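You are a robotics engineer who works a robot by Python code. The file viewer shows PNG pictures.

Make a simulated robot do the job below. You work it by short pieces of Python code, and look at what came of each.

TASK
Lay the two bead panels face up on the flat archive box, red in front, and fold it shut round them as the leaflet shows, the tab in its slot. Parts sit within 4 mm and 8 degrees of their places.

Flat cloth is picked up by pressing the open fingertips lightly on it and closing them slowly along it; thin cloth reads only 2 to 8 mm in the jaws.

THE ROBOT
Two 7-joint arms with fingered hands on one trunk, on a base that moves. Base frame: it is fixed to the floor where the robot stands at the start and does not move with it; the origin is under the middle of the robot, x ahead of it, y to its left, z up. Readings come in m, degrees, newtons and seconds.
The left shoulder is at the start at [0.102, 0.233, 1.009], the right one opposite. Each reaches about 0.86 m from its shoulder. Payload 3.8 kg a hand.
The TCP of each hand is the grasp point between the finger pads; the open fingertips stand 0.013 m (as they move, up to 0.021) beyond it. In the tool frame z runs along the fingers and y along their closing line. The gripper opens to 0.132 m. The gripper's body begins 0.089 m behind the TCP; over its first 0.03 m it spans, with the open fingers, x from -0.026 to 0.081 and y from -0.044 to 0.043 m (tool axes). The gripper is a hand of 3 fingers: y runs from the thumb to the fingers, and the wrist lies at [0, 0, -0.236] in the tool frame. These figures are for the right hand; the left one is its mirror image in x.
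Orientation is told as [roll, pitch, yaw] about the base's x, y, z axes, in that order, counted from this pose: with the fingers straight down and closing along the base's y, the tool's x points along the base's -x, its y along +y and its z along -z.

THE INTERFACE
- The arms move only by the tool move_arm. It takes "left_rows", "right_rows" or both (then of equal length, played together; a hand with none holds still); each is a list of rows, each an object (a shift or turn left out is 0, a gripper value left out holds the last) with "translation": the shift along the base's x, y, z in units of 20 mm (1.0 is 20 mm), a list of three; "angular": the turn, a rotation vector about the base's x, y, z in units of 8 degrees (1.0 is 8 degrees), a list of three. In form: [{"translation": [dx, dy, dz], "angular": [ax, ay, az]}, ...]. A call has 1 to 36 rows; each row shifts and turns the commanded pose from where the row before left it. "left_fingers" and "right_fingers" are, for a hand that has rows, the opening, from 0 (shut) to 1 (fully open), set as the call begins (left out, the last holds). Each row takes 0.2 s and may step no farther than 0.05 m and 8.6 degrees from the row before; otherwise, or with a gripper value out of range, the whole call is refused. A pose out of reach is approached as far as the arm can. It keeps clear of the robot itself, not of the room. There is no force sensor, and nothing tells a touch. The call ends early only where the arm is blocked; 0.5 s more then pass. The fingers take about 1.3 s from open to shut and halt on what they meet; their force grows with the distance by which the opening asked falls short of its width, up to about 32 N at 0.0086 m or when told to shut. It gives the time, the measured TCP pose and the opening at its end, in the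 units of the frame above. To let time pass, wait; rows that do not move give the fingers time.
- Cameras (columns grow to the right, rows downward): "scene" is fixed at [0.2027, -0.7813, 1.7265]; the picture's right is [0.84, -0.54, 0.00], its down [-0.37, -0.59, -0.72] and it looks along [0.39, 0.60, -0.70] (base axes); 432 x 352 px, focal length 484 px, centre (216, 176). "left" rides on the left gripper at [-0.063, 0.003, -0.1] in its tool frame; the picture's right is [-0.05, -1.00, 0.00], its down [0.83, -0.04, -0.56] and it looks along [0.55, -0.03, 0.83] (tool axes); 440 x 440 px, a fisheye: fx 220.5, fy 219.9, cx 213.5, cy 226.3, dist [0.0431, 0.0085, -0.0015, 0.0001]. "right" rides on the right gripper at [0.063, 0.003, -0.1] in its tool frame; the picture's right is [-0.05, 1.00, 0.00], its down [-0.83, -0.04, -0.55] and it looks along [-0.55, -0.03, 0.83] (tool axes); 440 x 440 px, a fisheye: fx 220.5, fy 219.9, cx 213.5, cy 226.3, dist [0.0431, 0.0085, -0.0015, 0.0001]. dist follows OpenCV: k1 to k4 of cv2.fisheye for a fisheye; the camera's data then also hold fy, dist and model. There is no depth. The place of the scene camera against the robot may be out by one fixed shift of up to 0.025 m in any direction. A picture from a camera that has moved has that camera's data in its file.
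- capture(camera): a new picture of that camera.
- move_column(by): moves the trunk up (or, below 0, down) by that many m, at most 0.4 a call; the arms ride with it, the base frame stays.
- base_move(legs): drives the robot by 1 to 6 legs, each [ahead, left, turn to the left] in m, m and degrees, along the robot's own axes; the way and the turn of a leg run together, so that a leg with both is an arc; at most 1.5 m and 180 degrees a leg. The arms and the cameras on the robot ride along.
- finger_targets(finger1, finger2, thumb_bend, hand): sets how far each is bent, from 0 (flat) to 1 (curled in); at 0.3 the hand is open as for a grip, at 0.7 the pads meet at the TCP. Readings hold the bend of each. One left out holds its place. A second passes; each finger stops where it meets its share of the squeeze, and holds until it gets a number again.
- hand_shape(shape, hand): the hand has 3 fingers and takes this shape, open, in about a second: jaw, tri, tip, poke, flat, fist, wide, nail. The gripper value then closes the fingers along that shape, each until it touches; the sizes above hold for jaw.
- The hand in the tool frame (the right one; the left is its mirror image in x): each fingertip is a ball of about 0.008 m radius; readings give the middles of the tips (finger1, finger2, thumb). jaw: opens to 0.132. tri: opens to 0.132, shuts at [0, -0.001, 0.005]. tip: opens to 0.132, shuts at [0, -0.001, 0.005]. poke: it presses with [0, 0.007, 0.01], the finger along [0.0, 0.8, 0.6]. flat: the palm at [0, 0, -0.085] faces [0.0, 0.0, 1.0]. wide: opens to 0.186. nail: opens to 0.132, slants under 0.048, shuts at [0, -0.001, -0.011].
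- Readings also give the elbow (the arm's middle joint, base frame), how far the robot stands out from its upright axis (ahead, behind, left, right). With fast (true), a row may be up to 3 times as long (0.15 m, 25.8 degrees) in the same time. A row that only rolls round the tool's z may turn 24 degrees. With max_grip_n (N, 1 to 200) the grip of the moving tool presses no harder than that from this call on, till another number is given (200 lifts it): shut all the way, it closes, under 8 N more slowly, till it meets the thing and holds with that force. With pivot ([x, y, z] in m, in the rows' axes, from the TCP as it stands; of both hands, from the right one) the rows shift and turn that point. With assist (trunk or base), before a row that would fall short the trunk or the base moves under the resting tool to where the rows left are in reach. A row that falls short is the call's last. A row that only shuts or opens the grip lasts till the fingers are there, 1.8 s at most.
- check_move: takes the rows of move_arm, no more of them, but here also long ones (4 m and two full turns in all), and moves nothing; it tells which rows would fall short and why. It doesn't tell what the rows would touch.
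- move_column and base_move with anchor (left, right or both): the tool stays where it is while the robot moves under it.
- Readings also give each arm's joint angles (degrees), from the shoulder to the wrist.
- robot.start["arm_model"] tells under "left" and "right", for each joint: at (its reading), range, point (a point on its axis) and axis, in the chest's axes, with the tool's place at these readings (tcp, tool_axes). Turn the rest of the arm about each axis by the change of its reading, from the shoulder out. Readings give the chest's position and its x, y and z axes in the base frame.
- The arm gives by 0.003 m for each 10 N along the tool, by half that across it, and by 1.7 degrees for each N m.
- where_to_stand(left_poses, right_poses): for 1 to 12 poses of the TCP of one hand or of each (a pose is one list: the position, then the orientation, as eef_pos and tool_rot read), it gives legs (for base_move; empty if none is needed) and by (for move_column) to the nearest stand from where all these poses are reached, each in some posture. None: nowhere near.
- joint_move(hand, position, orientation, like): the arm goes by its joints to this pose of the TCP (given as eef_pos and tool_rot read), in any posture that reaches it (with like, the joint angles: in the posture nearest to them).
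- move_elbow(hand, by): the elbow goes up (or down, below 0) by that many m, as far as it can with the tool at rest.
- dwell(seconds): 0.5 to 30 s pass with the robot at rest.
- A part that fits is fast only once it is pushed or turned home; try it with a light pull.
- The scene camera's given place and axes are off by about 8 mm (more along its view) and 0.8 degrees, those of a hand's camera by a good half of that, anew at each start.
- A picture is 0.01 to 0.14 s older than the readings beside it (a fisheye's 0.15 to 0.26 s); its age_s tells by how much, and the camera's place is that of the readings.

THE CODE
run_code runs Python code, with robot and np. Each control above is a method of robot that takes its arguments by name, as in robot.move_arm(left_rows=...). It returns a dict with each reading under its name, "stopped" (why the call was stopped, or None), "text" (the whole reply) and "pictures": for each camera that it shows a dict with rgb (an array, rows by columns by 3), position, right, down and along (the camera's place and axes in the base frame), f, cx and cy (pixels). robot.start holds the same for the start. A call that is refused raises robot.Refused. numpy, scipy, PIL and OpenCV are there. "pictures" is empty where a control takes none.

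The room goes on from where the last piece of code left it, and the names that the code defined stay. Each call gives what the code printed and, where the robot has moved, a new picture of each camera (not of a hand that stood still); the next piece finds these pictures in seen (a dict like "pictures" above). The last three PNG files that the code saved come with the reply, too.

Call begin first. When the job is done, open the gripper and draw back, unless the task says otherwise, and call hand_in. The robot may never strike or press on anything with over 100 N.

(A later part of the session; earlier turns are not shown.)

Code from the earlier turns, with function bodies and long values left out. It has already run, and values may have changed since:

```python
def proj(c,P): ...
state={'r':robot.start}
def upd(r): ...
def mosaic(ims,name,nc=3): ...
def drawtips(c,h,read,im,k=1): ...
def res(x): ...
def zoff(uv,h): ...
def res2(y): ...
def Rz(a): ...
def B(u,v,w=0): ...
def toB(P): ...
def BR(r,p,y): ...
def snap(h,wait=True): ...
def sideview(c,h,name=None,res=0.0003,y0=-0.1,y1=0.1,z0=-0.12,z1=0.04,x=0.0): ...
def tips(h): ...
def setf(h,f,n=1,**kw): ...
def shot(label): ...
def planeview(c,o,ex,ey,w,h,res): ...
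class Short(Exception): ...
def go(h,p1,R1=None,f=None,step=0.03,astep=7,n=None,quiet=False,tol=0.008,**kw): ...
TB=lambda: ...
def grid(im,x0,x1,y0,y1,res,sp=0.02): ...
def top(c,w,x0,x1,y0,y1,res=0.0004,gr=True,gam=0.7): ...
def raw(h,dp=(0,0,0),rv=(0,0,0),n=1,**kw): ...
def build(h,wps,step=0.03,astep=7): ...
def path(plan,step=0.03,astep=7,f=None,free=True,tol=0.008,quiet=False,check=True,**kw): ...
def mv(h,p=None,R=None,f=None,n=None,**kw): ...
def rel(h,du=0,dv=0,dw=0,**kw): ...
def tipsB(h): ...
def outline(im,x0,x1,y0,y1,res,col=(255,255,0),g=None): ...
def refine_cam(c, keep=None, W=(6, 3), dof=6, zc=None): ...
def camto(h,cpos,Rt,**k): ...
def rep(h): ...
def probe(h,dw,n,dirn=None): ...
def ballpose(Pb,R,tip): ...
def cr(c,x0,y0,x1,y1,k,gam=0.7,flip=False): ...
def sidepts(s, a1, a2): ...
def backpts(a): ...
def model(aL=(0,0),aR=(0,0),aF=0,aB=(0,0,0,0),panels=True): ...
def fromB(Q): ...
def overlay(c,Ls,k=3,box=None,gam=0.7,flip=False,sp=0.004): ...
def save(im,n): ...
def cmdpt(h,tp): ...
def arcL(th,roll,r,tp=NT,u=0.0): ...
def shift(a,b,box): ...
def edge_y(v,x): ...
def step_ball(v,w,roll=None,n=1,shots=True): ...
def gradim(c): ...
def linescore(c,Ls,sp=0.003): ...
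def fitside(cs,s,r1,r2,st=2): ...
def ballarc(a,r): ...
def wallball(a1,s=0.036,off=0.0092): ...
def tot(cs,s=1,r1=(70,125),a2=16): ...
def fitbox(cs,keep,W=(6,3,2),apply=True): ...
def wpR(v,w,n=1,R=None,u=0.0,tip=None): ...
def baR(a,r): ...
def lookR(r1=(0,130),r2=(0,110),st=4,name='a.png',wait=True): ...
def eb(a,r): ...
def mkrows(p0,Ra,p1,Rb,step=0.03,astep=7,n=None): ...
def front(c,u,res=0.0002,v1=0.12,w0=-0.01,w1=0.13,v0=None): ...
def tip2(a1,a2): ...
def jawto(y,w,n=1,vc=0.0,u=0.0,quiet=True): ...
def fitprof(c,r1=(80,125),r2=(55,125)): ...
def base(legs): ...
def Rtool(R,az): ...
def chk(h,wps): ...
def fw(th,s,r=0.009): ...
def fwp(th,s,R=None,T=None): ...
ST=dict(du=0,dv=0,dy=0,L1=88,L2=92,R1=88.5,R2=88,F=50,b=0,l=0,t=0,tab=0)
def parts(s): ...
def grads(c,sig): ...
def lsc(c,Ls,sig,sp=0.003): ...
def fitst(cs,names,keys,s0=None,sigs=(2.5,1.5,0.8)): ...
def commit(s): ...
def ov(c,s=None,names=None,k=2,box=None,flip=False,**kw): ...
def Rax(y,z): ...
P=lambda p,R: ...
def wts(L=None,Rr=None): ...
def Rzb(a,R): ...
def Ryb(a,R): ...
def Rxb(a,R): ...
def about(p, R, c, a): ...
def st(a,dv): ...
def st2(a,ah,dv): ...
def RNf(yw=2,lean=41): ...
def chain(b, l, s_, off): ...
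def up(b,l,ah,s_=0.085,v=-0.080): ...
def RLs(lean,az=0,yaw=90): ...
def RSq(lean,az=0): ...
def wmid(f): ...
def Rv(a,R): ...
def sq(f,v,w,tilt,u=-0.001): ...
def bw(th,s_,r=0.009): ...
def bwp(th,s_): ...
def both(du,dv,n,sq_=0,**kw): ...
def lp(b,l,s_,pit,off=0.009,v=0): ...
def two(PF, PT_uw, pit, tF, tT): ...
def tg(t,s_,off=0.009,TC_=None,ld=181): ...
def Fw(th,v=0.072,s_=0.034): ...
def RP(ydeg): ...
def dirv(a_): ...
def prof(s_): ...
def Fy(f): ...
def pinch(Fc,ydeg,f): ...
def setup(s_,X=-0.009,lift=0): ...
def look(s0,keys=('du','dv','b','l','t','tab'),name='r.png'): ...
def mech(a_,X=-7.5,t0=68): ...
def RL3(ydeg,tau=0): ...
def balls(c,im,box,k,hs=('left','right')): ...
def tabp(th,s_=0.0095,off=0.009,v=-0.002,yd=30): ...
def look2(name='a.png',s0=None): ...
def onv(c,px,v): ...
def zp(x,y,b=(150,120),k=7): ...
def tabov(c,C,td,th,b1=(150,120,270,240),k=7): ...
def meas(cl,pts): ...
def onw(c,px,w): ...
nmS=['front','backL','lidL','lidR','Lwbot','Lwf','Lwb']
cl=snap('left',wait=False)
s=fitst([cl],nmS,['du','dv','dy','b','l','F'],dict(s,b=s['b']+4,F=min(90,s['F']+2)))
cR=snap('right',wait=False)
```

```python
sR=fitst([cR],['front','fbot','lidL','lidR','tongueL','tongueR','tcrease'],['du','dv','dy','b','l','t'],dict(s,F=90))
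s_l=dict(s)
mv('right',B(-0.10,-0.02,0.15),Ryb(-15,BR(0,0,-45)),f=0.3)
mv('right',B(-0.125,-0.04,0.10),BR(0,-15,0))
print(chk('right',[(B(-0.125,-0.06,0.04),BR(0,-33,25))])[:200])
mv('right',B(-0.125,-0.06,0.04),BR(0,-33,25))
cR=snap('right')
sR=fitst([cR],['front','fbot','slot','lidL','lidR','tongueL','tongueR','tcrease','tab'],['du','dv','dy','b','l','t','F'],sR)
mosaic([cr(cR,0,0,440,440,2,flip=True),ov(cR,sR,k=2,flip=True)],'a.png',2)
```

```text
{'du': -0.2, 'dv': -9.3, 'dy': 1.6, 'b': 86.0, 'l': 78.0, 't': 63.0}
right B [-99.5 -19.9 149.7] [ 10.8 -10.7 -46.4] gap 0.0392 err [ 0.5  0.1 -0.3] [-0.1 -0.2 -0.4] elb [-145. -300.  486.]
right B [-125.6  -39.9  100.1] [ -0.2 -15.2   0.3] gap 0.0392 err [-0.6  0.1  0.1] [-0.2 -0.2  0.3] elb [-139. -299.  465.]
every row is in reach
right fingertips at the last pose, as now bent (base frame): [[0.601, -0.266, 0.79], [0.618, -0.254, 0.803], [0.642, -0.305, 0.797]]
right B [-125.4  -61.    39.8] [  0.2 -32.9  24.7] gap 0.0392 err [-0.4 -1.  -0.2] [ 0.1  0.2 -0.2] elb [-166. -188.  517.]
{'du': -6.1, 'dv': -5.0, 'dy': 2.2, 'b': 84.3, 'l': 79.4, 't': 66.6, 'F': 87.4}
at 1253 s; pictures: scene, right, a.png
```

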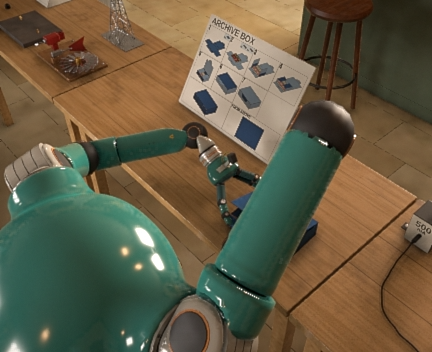

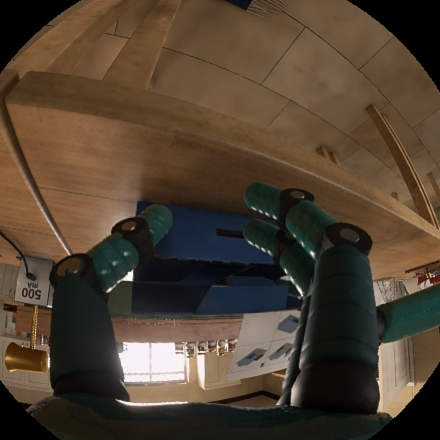

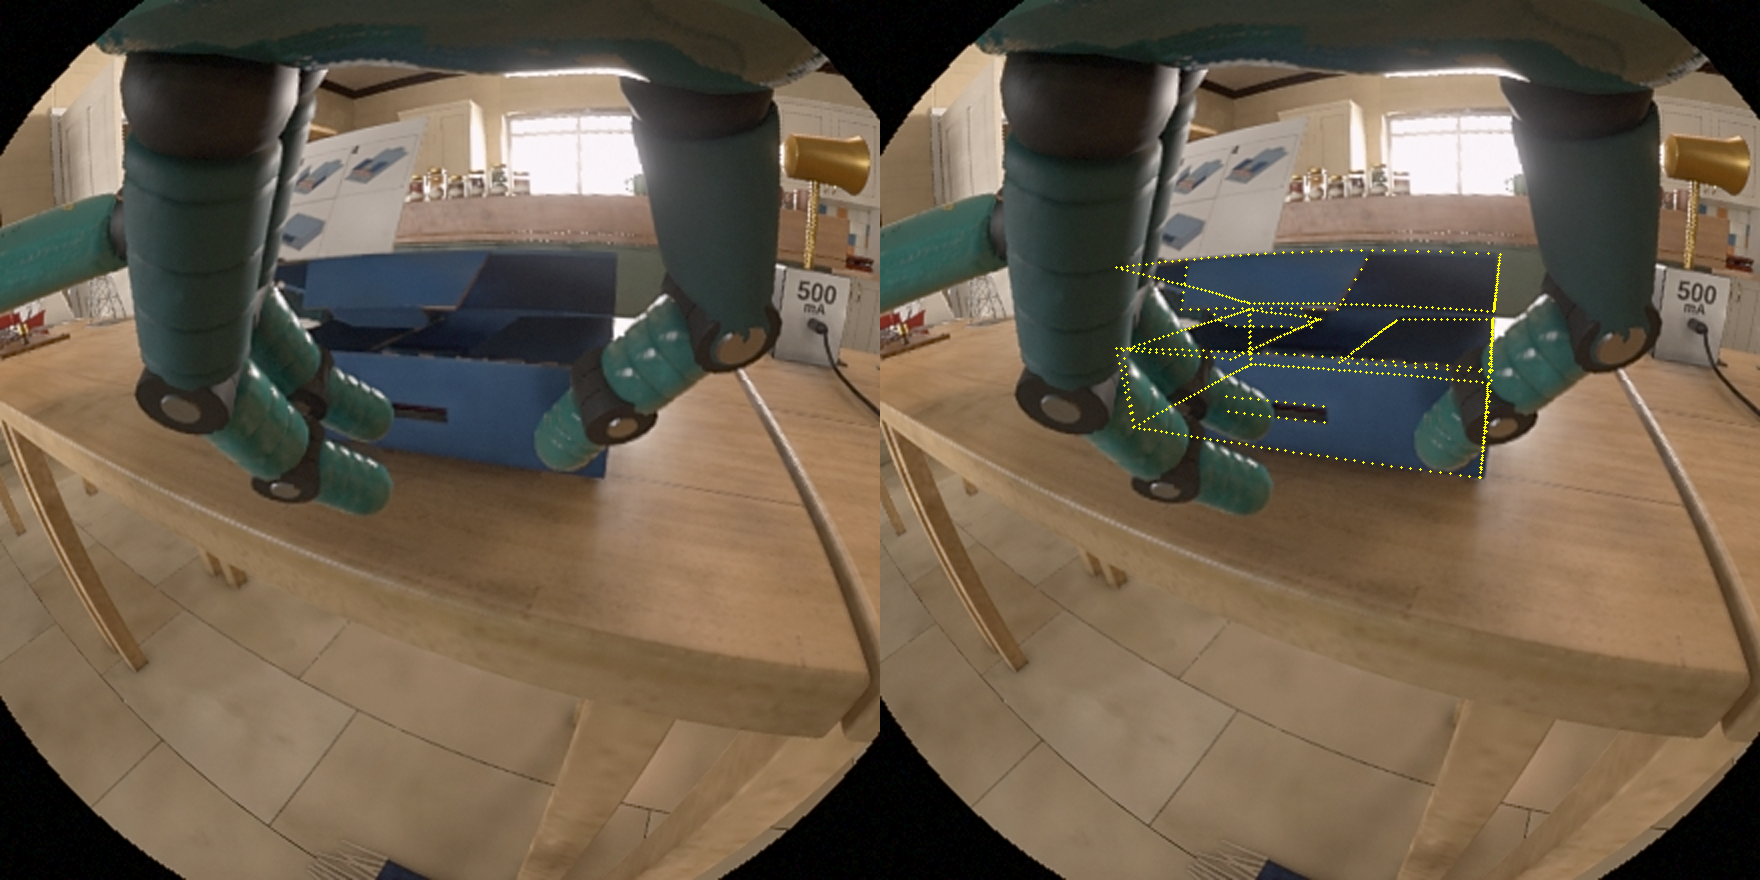

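```python
commit(dict(ST,du=-0.5,dv=-5,dy=2.1,b=88.5,l=75.5,t=66,F=90,tab=90))
mv('right',B(-0.125,-0.04,0.10),BR(0,-15,0))
mv('right',B(-0.10,-0.02,0.14),Ryb(-15,BR(0,0,-45)))
mv('right',B(-0.075,0.0,0.115),RP(29),f=0.28)
upd(robot.dwell(seconds=0.5))
tr=tips('right'); print((tr*1000).round(1)); TFm=tr[:2].mean(0)
def cp(uF,wF,yd=29,v=0.0): R=RP(yd); return (ballpose(B(uF,v,wF),R,TFm),R)
print(chk('right',[cp(-0.046,0.09),cp(-0.046,0.058),cp(-0.034,0.055)])[:100])
path({'right':[cp(-0.046,0.097)+(3,)]})
path({'right':[cp(-0.046,0.085)+(3,),cp(-0.047,0.074)+(3,)]},free=False)
print((tipsB('right')*1000).round(1))
cl=snap('left'); cR=snap('right',wait=False)
s=fitst([cl],['backL','lidL','lidR','Lwbot','Lwf','Lwb'],['du','dv','dy','b','l'],dict(ST,l=83))
mosaic([ov(cl,s,k=2),ov(cR,s,k=2)],'a.png',2)
```

```text
right B [-125.4  -40.3  101.7] [ -0.1 -15.    0. ] gap 0.0392 err [-0.4 -0.3  1.7] [-0.1 -0.  -0. ] elb [-230. -185.  589.]
right B [-101.7  -20.1  139.8] [ 10.6 -10.9 -45.9] gap 0.0392 err [-1.7 -0.1 -0.2] [-0.3 -0.2  0.1] elb [-185. -264.  538.]
right B [-74.9  -0.1 113.9] [ 29.1   0.5 -90.1] gap 0.037 err [ 0.1 -0.1 -1.1] [ 0.5 -0.1 -0.1] elb [-160. -229.  510.]
[[ 11.8  26.3   4.6]
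 [-11.7  25.6   4.8]
 [ -0.2 -28.7   3.7]]
every row is in reach
right fingertips at the last pose, as now bent (base frame): [[0.699, -0.201, 
right B [-70.2   0.5  88.9] [ 28.6   0.  -90.1] gap 0.037 err [0.7 0.6 0.4] [ 0.   0.4 -0.1] elb [-151. -227.  493.]
right B [-71.3   0.4  66.2] [ 29.3   0.  -90.1] gap 0.037 err [0.7 0.4 0.7] [-0.  -0.3 -0.1] elb [-143. -219.  474.]
[[-46.1  12.1  75.1]
 [-46.6 -11.4  74.5]
 [-94.5   0.2  48.9]]
{'du': -1.6, 'dv': 1.6, 'dy': -0.8, 'b': 90.2, 'l': 81.4}
at 1262 s; pictures: scene, right, a.png
```

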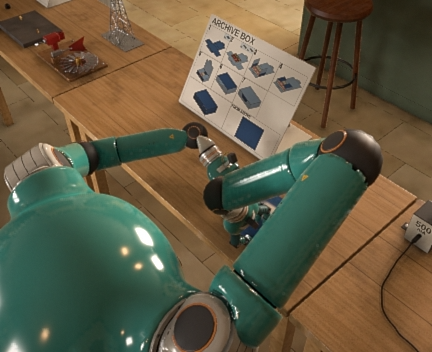

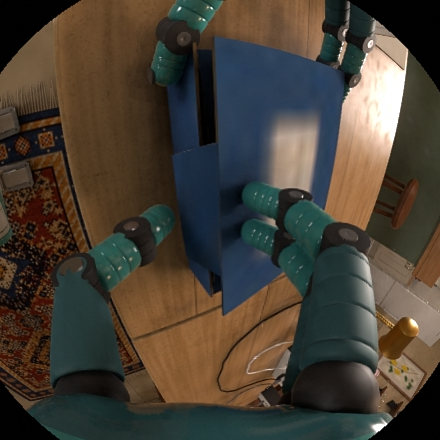

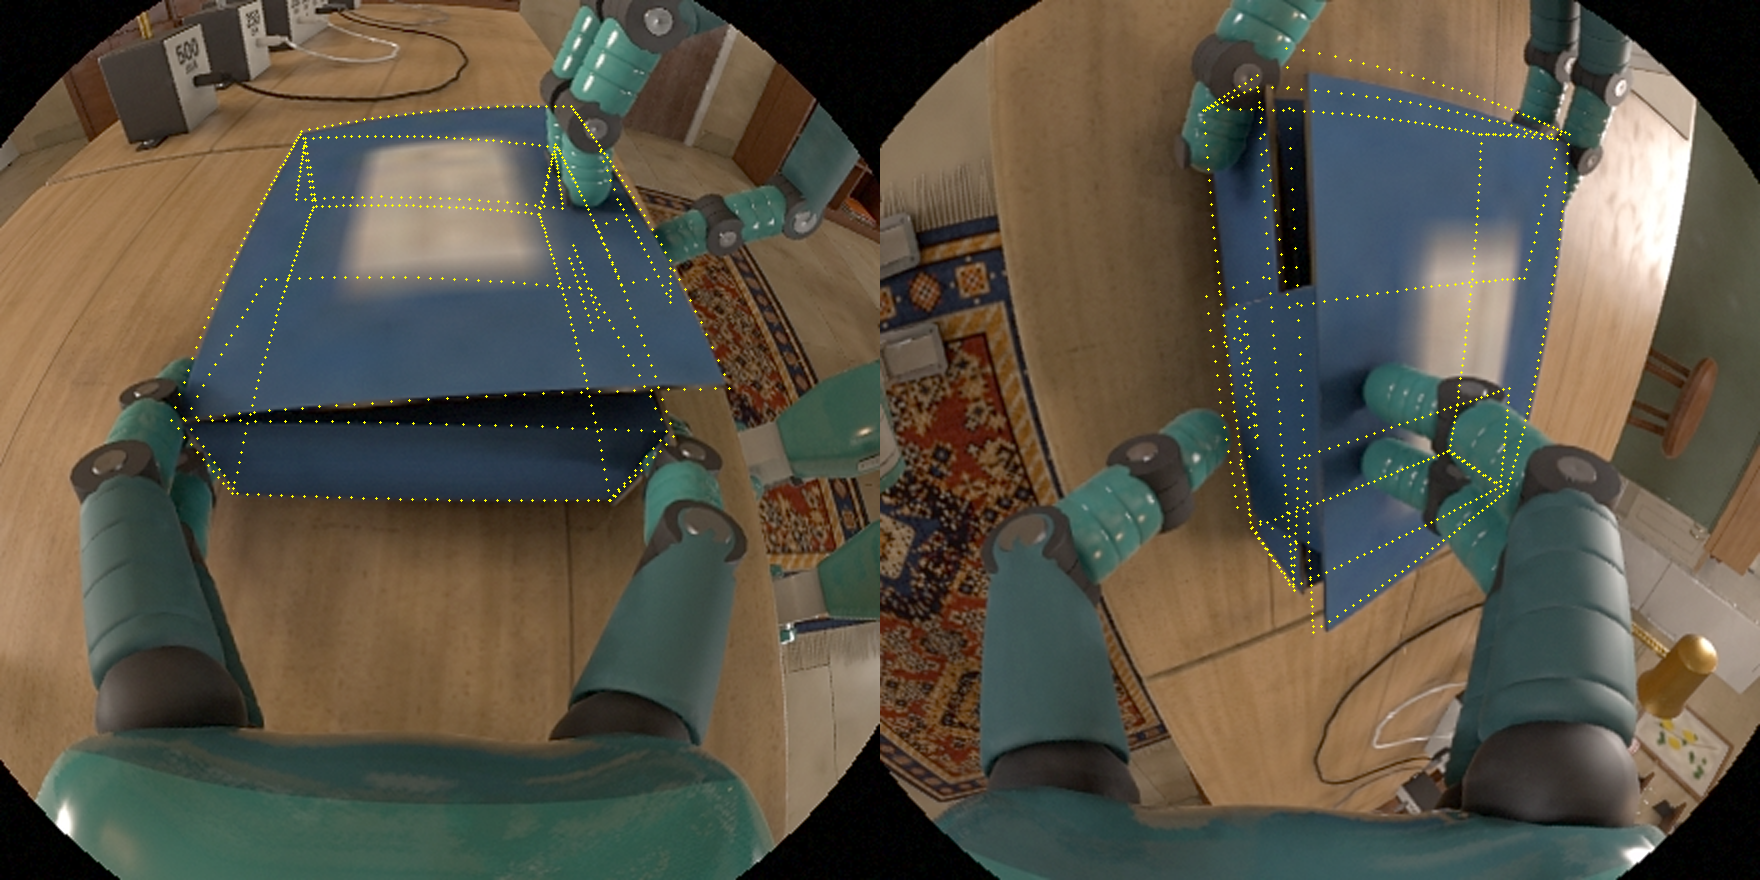

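```python
def lidfit(tag=''):
    global cl,cR,s,sR
    cl=snap('left'); cR=snap('right',wait=False)
    tb=tipsB('right'); print((tb*1000).round(1).tolist(), (tips('right')*1000).round(1).tolist())
    wF=tb[:2,2].mean(); uF=tb[:2,0].mean(); ld0=180-np.degrees(np.arctan2(wF-0.0089-0.0482,0.066-uF))
    s=fitst([cl],['lidL','lidR','lcrease','Lwbot','Lwf','Lwb'],['du','dv','dy','b','l'],dict(s,l=ld0-s['b']))
    print('kin ld',round(ld0,2),'fit ld',round(s['b']+s['l'],2),'crease',(prof(s)[2]*1000).round(1))
path({'right':[cp(-0.047,0.063)+(4,)]},free=False)
lidfit()
mosaic([ov(cl,s,['lidL','lidR','lcrease','Lwbot','Lwf','Lwb','front'],k=3,box=(80,40,380,280)),cr(cR,100,20,400,260,3)],'a.png',2)
```

```text
right B [-71.6  -0.4  54.4] [ 29.3   0.  -90.1] gap 0.037 err [ 0.4 -0.3 -0.1] [-0.  -0.3 -0.1] elb [-136. -213.  464.]
[[-46.5, 11.4, 63.2], [-47.0, -12.1, 62.7], [-94.9, -0.5, 37.2]] [[11.8, 26.3, 4.6], [-11.7, 25.6, 4.8], [-0.2, -28.7, 3.7]]
{'du': -1.7, 'dv': 1.2, 'dy': -0.5, 'b': 91.0, 'l': 86.5}
kin ld 177.03 fit ld 177.47 crease [-71.9  54.2]
at 1264 s; pictures: scene, right, a.png
```

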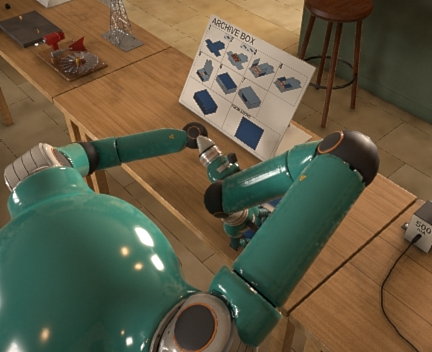

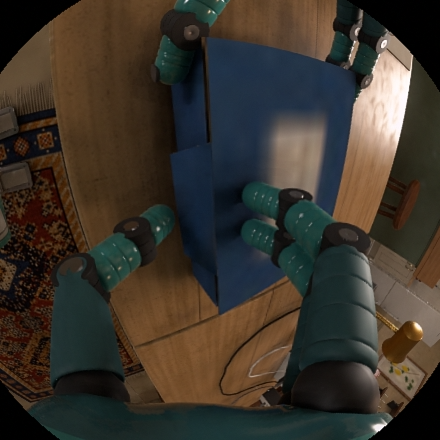

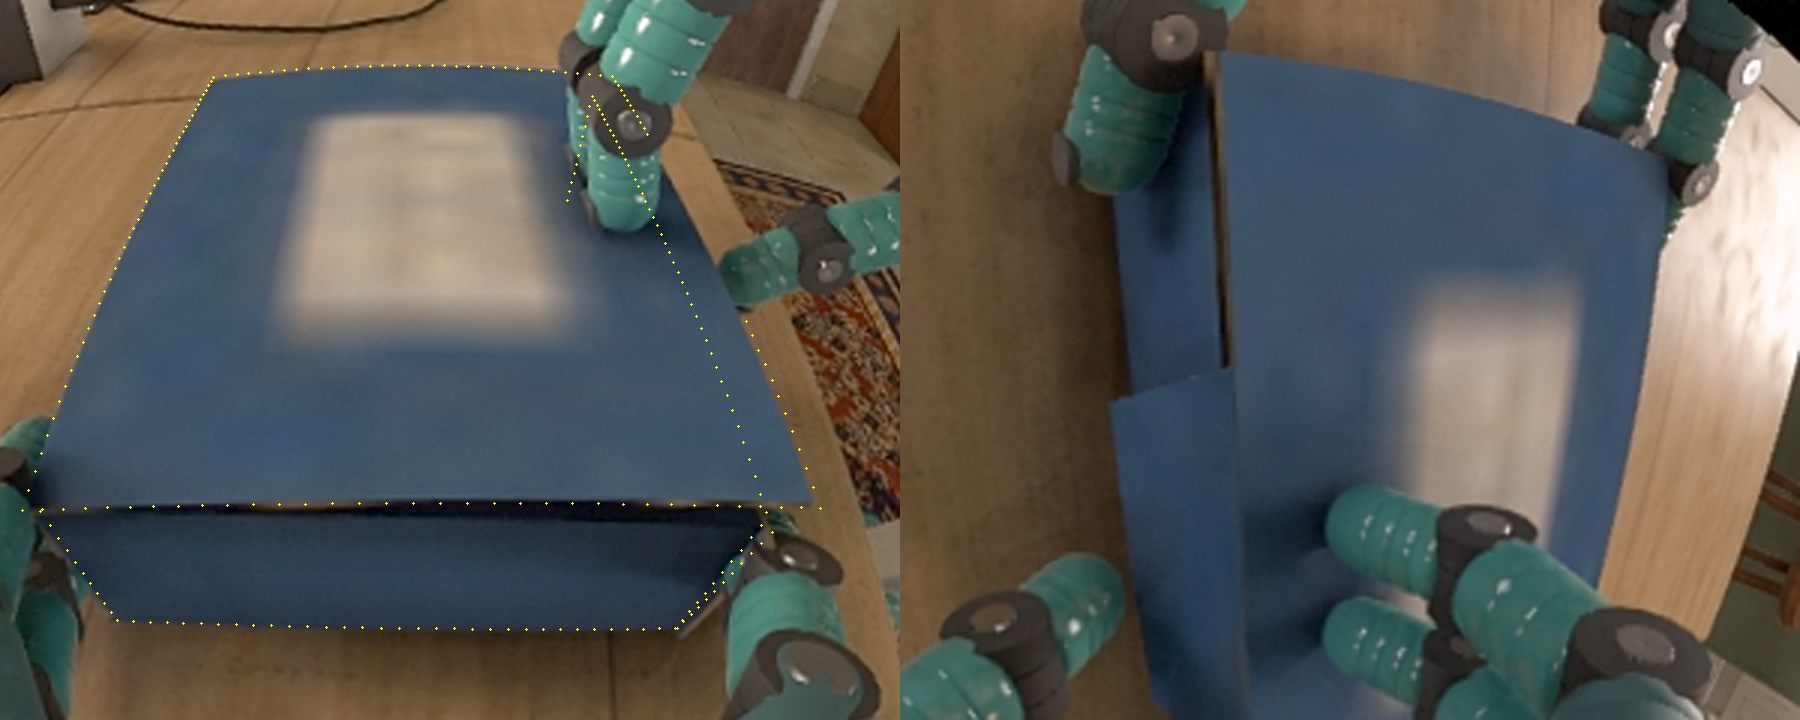

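```python
path({'right':[cp(-0.046,0.060)+(2,),cp(-0.040,0.060)+(3,)]},free=False)
lidfit(); imA=cr(cR,120,80,300,330,3.4)
path({'right':[cp(-0.0345,0.0595)+(4,)]},free=False)
lidfit(); rep('left')
sR=fitst([cR],['front','fbot','lidL','lidR','tongueL','tongueR','tcrease','tabcrease'],['du','dv','dy','b','l','t'],dict(s,du=1,dv=-3,t=75))
mosaic([imA,cr(cR,120,80,300,330,3.4)],'a.png',2)
save(ov(cR,sR,['front','fbot','lidL','lidR','tongueL','tongueR','tcrease','tabcrease','slot','tab'],k=3,box=(100,20,400,340)),'b.png')
```

```text
right B [-64.7   0.4  51.1] [ 29.2   0.  -90.1] gap 0.0371 err [ 0.3  0.5 -0.4] [-0.  -0.2 -0.1] elb [-136. -215.  462.]
[[-39.5, 12.1, 59.9], [-40.1, -11.4, 59.4], [-88.0, 0.2, 33.9]] [[11.8, 26.3, 4.6], [-11.7, 25.6, 4.8], [-0.2, -28.7, 3.7]]
{'du': -1.6, 'dv': 1.2, 'dy': -0.5, 'b': 91.1, 'l': 87.9}
kin ld 178.62 fit ld 178.98 crease [-72.   50.6]
right B [-59.9  -0.6  51.3] [ 29.2   0.  -90.1] gap 0.0372 err [-0.4 -0.5  0.3] [-0.  -0.2 -0.1] elb [-138. -219.  462.]
[[-34.7, 11.2, 60.1], [-35.2, -12.3, 59.6], [-83.2, -0.8, 34.1]] [[11.8, 26.3, 4.6], [-11.7, 25.6, 4.8], [-0.2, -28.7, 3.7]]
{'du': -1.7, 'dv': 1.0, 'dy': -0.4, 'b': 90.8, 'l': 88.4}
kin ld 178.44 fit ld 179.25 crease [-71.9  50. ]
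left B [ 2.3 77.8 27. ] [  0.8 -62.  -93. ] gap 0.1295 err [-1.6  0.4 -0.9] [-0.  -0.4 -0.1] elb [-240.  443.  122.]
{'du': 0.5, 'dv': -3.2, 'dy': -0.7, 'b': 87.5, 'l': 91.2, 't': 76.2}
at 1267 s; pictures: scene, right, a.png, b.png
```

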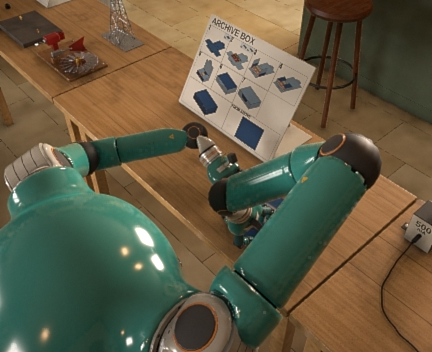

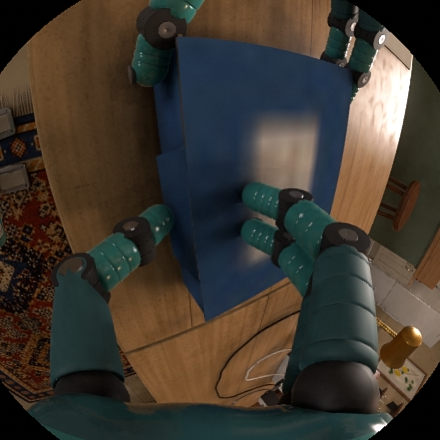

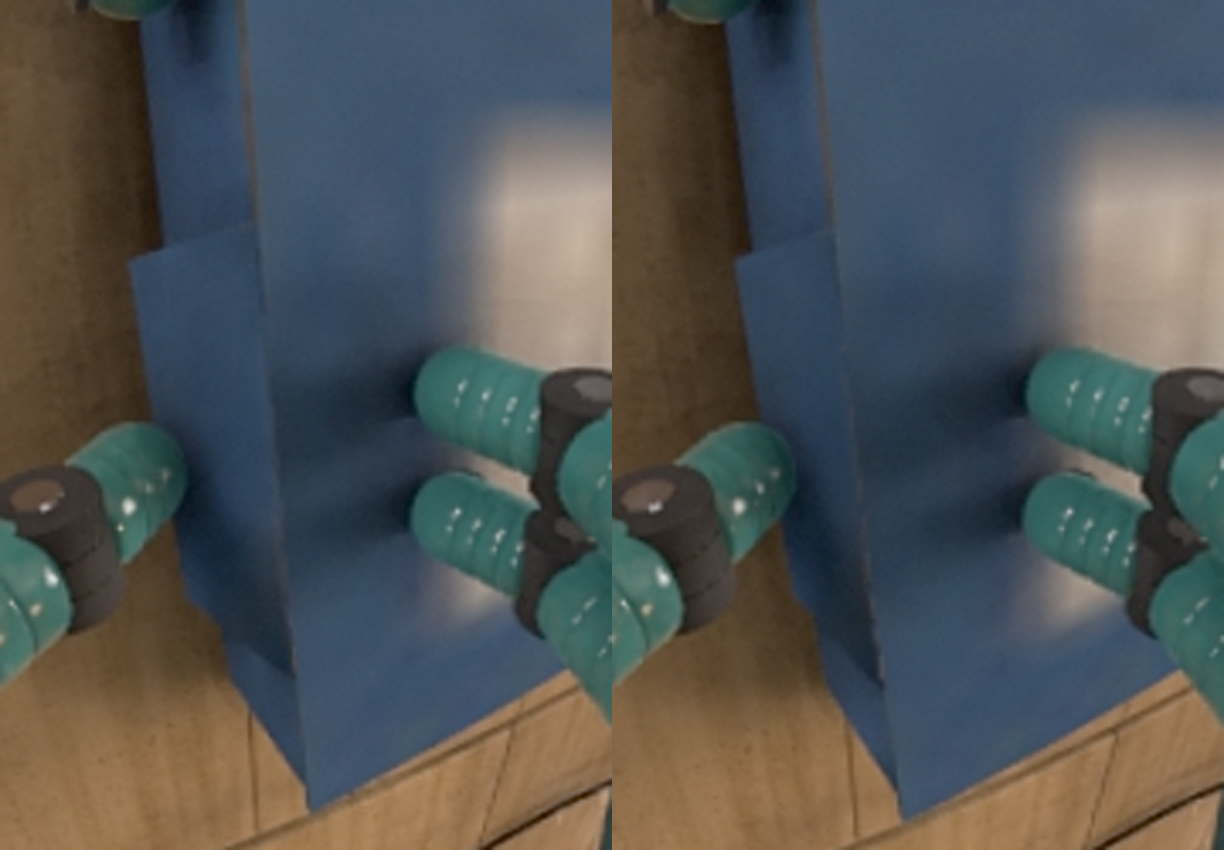

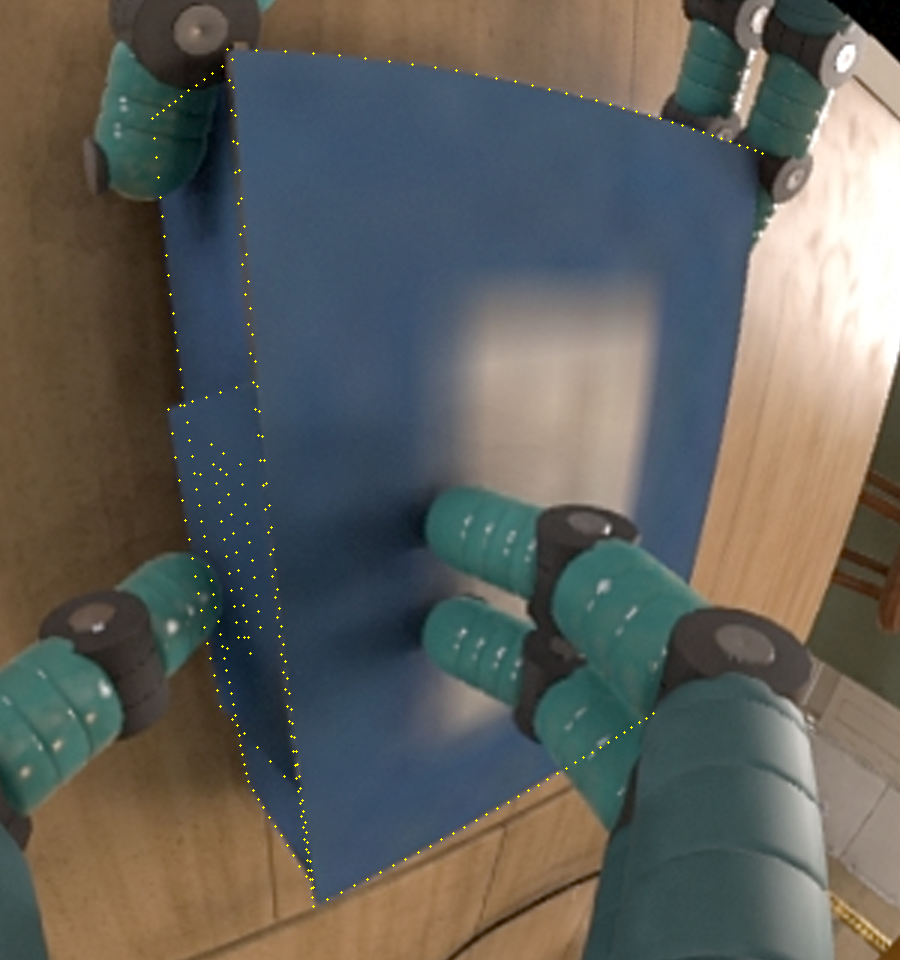

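```python
def tfit():
    global sR
    sR=fitst([cR],['front','fbot','lidL','lidR','tongueL','tongueR','tcrease','tabcrease'],['du','dv','dy','b','l','t'],dict(sR,t=sR['t']+5)); print('tongue dir',round(sR['b']+sR['l']+sR['t'],1),(np.array(prof(sR)[2:])*1000).round(1).tolist())
path({'right':[cp(-0.032,0.058)+(3,)]},free=False)
lidfit(); tfit(); imA=cr(cR,120,80,300,330,3.4)
path({'right':[cp(-0.0295,0.0568)+(3,)]},free=False)
lidfit(); tfit(); rep('left')
mosaic([imA,cr(cR,120,80,300,330,3.4)],'a.png',2)
```

```text
right B [-58.1   0.3  49.3] [ 29.2   0.  -90.1] gap 0.0378 err [-1.1  0.4 -0.2] [-0.  -0.2 -0.1] elb [-138. -218.  456.]
[[-32.9, 12.2, 58.1], [-33.5, -11.3, 57.6], [-81.4, 0.3, 32.1]] [[11.8, 26.3, 4.6], [-11.7, 25.6, 4.8], [-0.2, -28.7, 3.7]]
{'du': -1.7, 'dv': 0.8, 'dy': -0.3, 'b': 90.7, 'l': 89.6}
kin ld 179.56 fit ld 180.27 crease [-71.8  47.6]
{'du': -0.4, 'dv': -1.4, 'dy': -0.6, 'b': 86.4, 'l': 93.7, 't': 81.5}
tongue dir 261.5 [[-66.9, 47.9], [-70.8, 21.8], [-57.0, 19.8]]
right B [-54.7   0.5  49.2] [ 29.2   0.  -90.1] gap 0.0359 err [-0.3  0.5  0.9] [-0.  -0.2 -0.1] elb [-135. -217.  459.]
[[-28.4, 12.3, 57.2], [-29.9, -11.9, 57.6], [-76.3, 0.3, 32.0]] [[12.0, 27.0, 5.9], [-12.2, 25.9, 4.9], [-0.1, -27.1, 4.6]]
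{'du': -2.2, 'dv': 0.7, 'dy': -0.2, 'b': 89.9, 'l': 90.7}
kin ld 179.83 fit ld 180.58 crease [-71.5  46.8]
{'du': -1.3, 'dv': -3.1, 'dy': -0.5, 'b': 86.6, 'l': 93.6, 't': 85.0}
tongue dir 265.2 [[-68.0, 47.6], [-70.2, 21.3], [-56.2, 20.1]]
left B [ 2.5 77.9 27. ] [  0.8 -62.  -92.9] gap 0.1295 err [-1.4  0.4 -0.9] [-0.  -0.4  0. ] elb [-240.  443.  122.]
at 1270 s; pictures: scene, right, a.png
```

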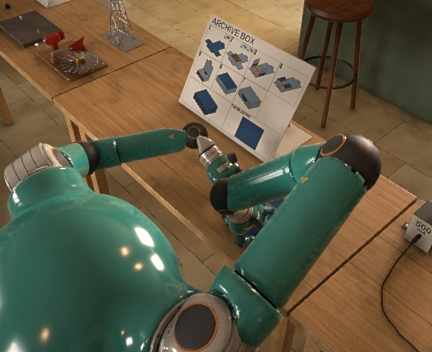

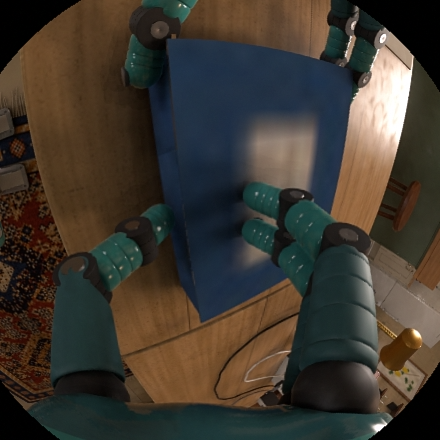

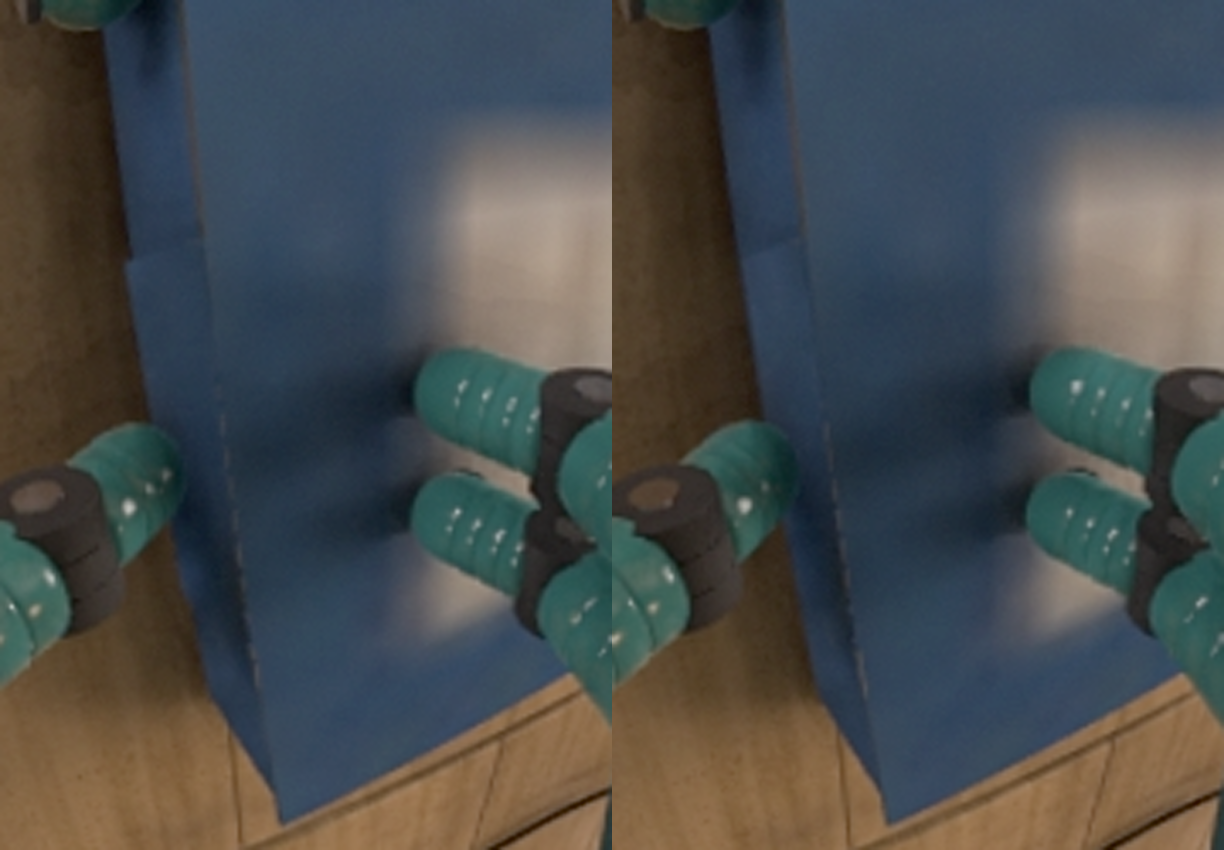

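```python
path({'right':[cp(-0.0272,0.0558)+(3,)]},free=False)
lidfit(); tfit(); rep('left'); imA=cr(cR,120,80,300,330,3.4)
upd(robot.dwell(seconds=25))
lidfit(); tfit(); rep('left'); rep('right')
mosaic([imA,cr(cR,120,80,300,330,3.4)],'a.png',2)
```

```text
right B [-53.8   0.2  48.4] [ 29.2   0.  -90.1] gap 0.037 err [-1.6  0.3  1.1] [-0.  -0.2 -0.1] elb [-137. -215.  459.]
[[-28.5, 12.6, 56.8], [-27.7, -11.8, 56.4], [-75.5, 0.1, 32.1]] [[12.4, 26.2, 4.9], [-12.0, 26.7, 5.7], [-0.2, -26.9, 3.5]]
{'du': -0.8, 'dv': 0.9, 'dy': 0.1, 'b': 90.8, 'l': 90.0}
kin ld 180.32 fit ld 180.87 crease [-71.   46.1]
{'du': -0.7, 'dv': -2.5, 'dy': -0.6, 'b': 87.2, 'l': 93.5, 't': 85.0}
tongue dir 265.6 [[-67.9, 46.7], [-69.9, 20.4], [-56.0, 19.3]]
left B [ 4.8 79.1 28.9] [  0.9 -62.  -92.7] gap 0.1295 err [0.9 1.6 1. ] [-0.  -0.4  0.3] elb [-239.  451.  123.]
[[-28.0, 12.6, 56.7], [-28.5, -12.5, 56.5], [-75.0, 0.0, 32.0]] [[12.4, 26.2, 4.9], [-12.7, 25.7, 4.8], [-0.2, -26.9, 3.5]]
{'du': -0.1, 'dv': -0.4, 'dy': 0.3, 'b': 89.9, 'l': 90.8}
kin ld 180.29 fit ld 180.68 crease [-69.5  46.6]
{'du': 0.5, 'dv': -2.3, 'dy': -0.3, 'b': 87.4, 'l': 93.3, 't': 85.3}
tongue dir 265.9 [[-66.8, 46.7], [-68.7, 20.3], [-54.7, 19.3]]
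left B [ 4.9 78.3 29.3] [  0.9 -62.  -92.6] gap 0.1295 err [0.9 0.9 1.4] [-0.  -0.4  0.4] elb [-239.  451.  123.]
right B [-53.3   0.2  48.2] [ 29.2   0.  -90.1] gap 0.0373 err [-1.1  0.3  0.9] [-0.  -0.2 -0.1] elb [-137. -215.  459.]
at 1297 s; pictures: scene, a.png
```

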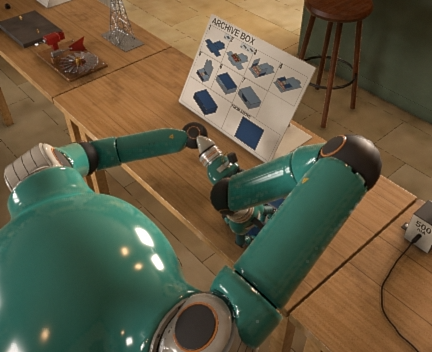

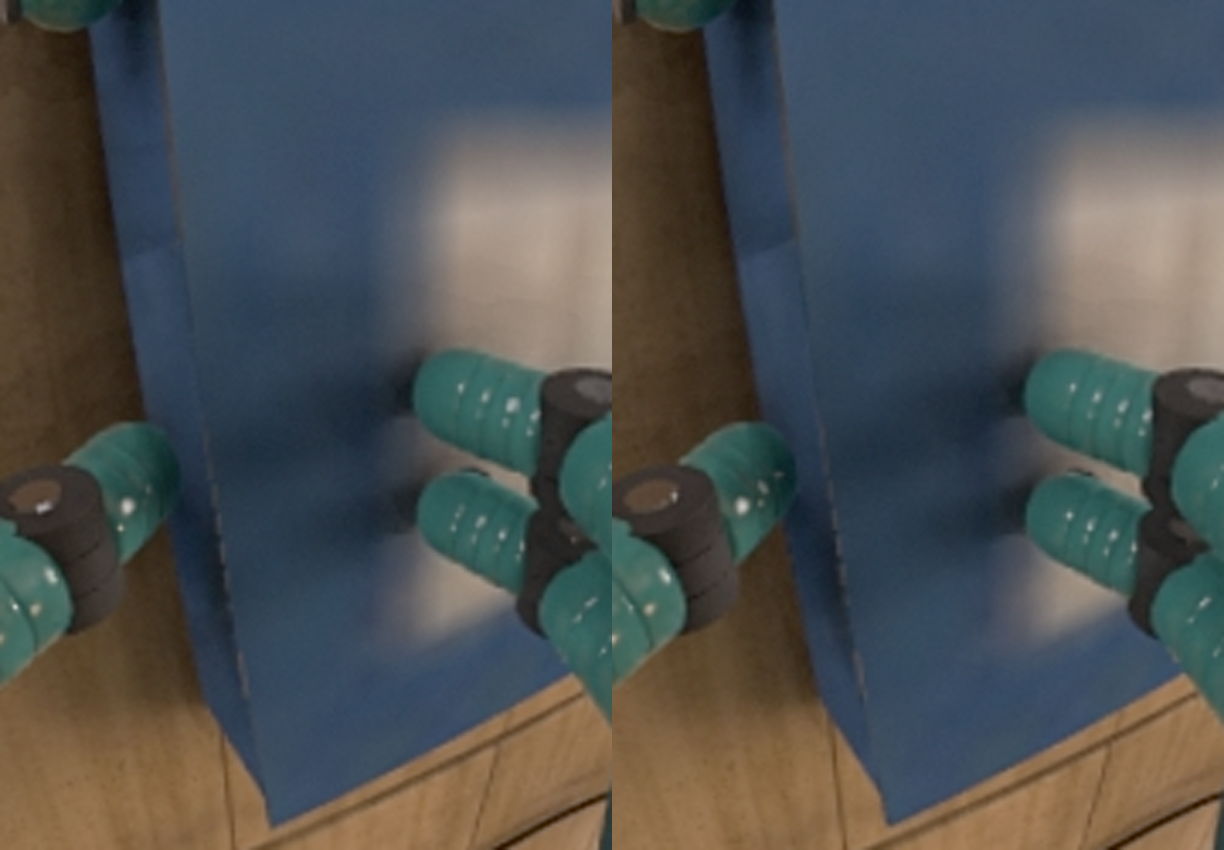

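```python
path({'right':[cp(-0.030,0.0572)+(2,),cp(-0.042,0.0575)+(5,)]},free=False)
upd(robot.dwell(seconds=1)); lidfit(); tfit(); imA=cr(cR,120,80,300,330,3.4)
path({'right':[cp(-0.044,0.062)+(3,),cp(-0.050,0.075)+(3,)]},free=False)
upd(robot.dwell(seconds=1)); cl=snap('left'); cR=snap('right',wait=False)
s=fitst([cl],['lidL','lidR','lcrease','Lwbot','Lwf','Lwb'],['du','dv','dy','b','l'],s); tfit()
mosaic([imA,cr(cR,120,80,300,330,3.4)],'a.png',2)
```

```text
right B [-68.    0.9  49.7] [ 29.2   0.  -90.1] gap 0.0378 err [-1.   1.   0.7] [-0.  -0.2 -0.1] elb [-138. -217.  462.]
[[-42.5, 13.1, 58.2], [-43.1, -12.0, 58.0], [-88.8, 0.3, 32.8]] [[12.4, 26.2, 4.9], [-12.7, 25.7, 4.8], [-0.5, -26.6, 4.5]]
{'du': -1.6, 'dv': -0.5, 'dy': -0.2, 'b': 89.2, 'l': 90.3}
kin ld 179.46 fit ld 179.44 crease [-70.4  49.5]
{'du': 0.5, 'dv': -2.8, 'dy': -0.3, 'b': 86.6, 'l': 93.7, 't': 79.6}
tongue dir 259.8 [[-66.1, 47.6], [-70.8, 21.6], [-57.0, 19.1]]
right B [-75.5  -1.2  67.4] [ 29.2   0.  -90.1] gap 0.0377 err [-0.5 -1.2  0.9] [-0.  -0.2 -0.1] elb [-144. -217.  475.]
{'du': -1.4, 'dv': -0.4, 'dy': -0.3, 'b': 89.9, 'l': 89.3}
{'du': 0.5, 'dv': -2.6, 'dy': -0.4, 'b': 87.8, 'l': 91.6, 't': 80.5}
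tongue dir 259.9 [[-67.2, 49.6], [-71.9, 23.7], [-58.1, 21.2]]
at 1304 s; pictures: scene, right, a.png
```

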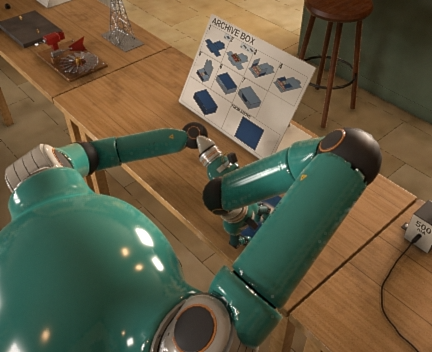

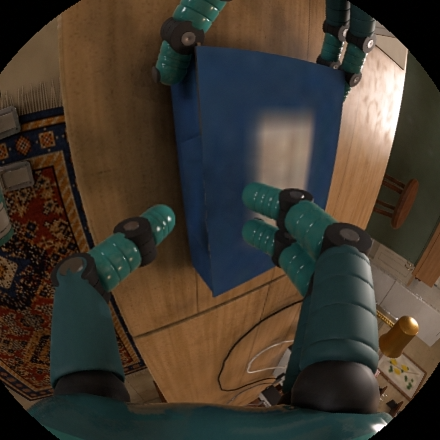

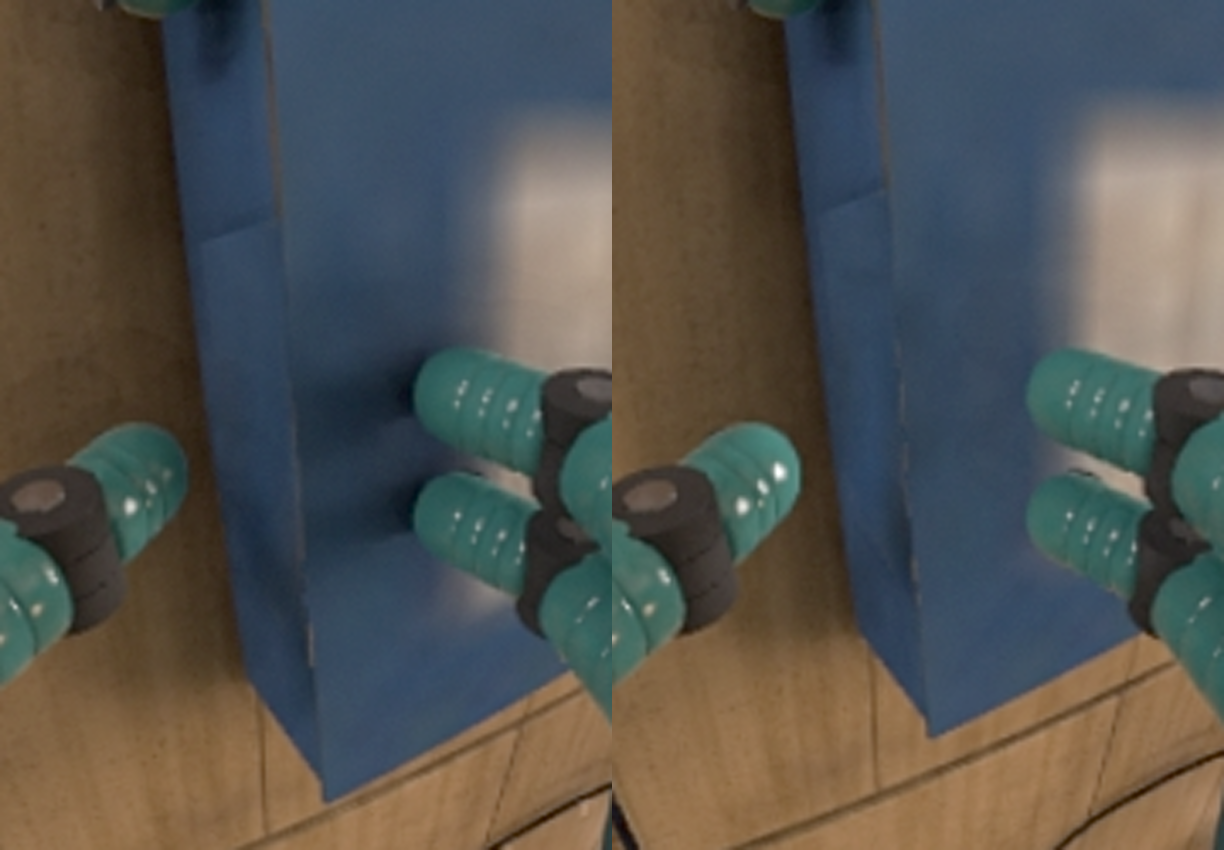

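```python
commit(dict(ST,du=-0.3,dv=-1,dy=-0.3,b=89,l=90.3,t=88,F=90,tab=90))
mv('right',B(-0.085,0.0,0.11),RP(29))
mv('right',B(-0.10,-0.02,0.14),Ryb(-15,BR(0,0,-45)),f=0.9)
mv('right',B(-0.125,-0.04,0.10),BR(0,-15,0))
mv('right',B(-0.118,-0.035,0.032),BR(0,-36,0))
cF=snap('right')
mv('right',B(-0.135,-0.1,0.07),BR(0,-10,40))
mv('right',B(-0.10,-0.135,0.05),Rxb(30,BR(0,0,80)))
cS=snap('right')
def zoomat(c,P,hw,hh,k,**kw):
    uv=proj(c,B(*P)[None])[0].astype(int); bx=(max(0,uv[0]-hw),max(0,uv[1]-hh),max(0,uv[0]-hw)+2*hw,max(0,uv[1]-hh)+2*hh); return bx
b1=zoomat(cF,(-0.067,0,0.025),110,55,8); b2=zoomat(cS,(-0.067,-0.03,0.025),55,55,8)
save(cr(cF,*b1,8,gam=0.5,flip=True),'a.png')
mosaic([cr(cS,*b2,8,gam=0.5,flip=True),ov(cS,ST,['front','tongueL','tongueR','lidL','lidR','tcrease','tabcrease','slot'],k=8,box=b2,flip=True)],'b.png',2)
```

```text
right B [-86.9   0.6 110.5] [ 29.2   0.1 -89.7] gap 0.0377 err [-1.9  0.6  0.5] [ 0.1 -0.2  0.3] elb [-159. -227.  509.]
right B [-99.9 -20.3 139. ] [ 10.9 -10.9 -46. ] gap 0.1197 err [ 0.1 -0.3 -1. ] [-0.1 -0.4  0. ] elb [-181. -271.  530.]
right B [-125.1  -42.4  101.5] [  0.2 -15.1  -0.3] gap 0.1197 err [-0.1 -2.4  1.5] [ 0.2 -0.1 -0.2] elb [-169. -283.  505.]
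right B [-115.8  -35.4   32.1] [  0.1 -36.2   0. ] gap 0.1197 err [ 2.2 -0.4  0.1] [ 0.1 -0.2  0.1] elb [-128. -198.  443.]
right B [-135.1 -100.7   70.1] [ 0.  -9.8 40.1] gap 0.1197 err [-0.1 -0.7  0.1] [-0.1  0.2  0.1] elb [-188. -347.  502.]
right B [-101.1 -135.3   49.8] [  5.3 -29.7  78.6] gap 0.1197 err [-1.1 -0.3 -0.2] [ 0.1 -0.4 -0.1] elb [-239. -466.  412.]
at 1314 s; pictures: scene, right, a.png, b.png
```

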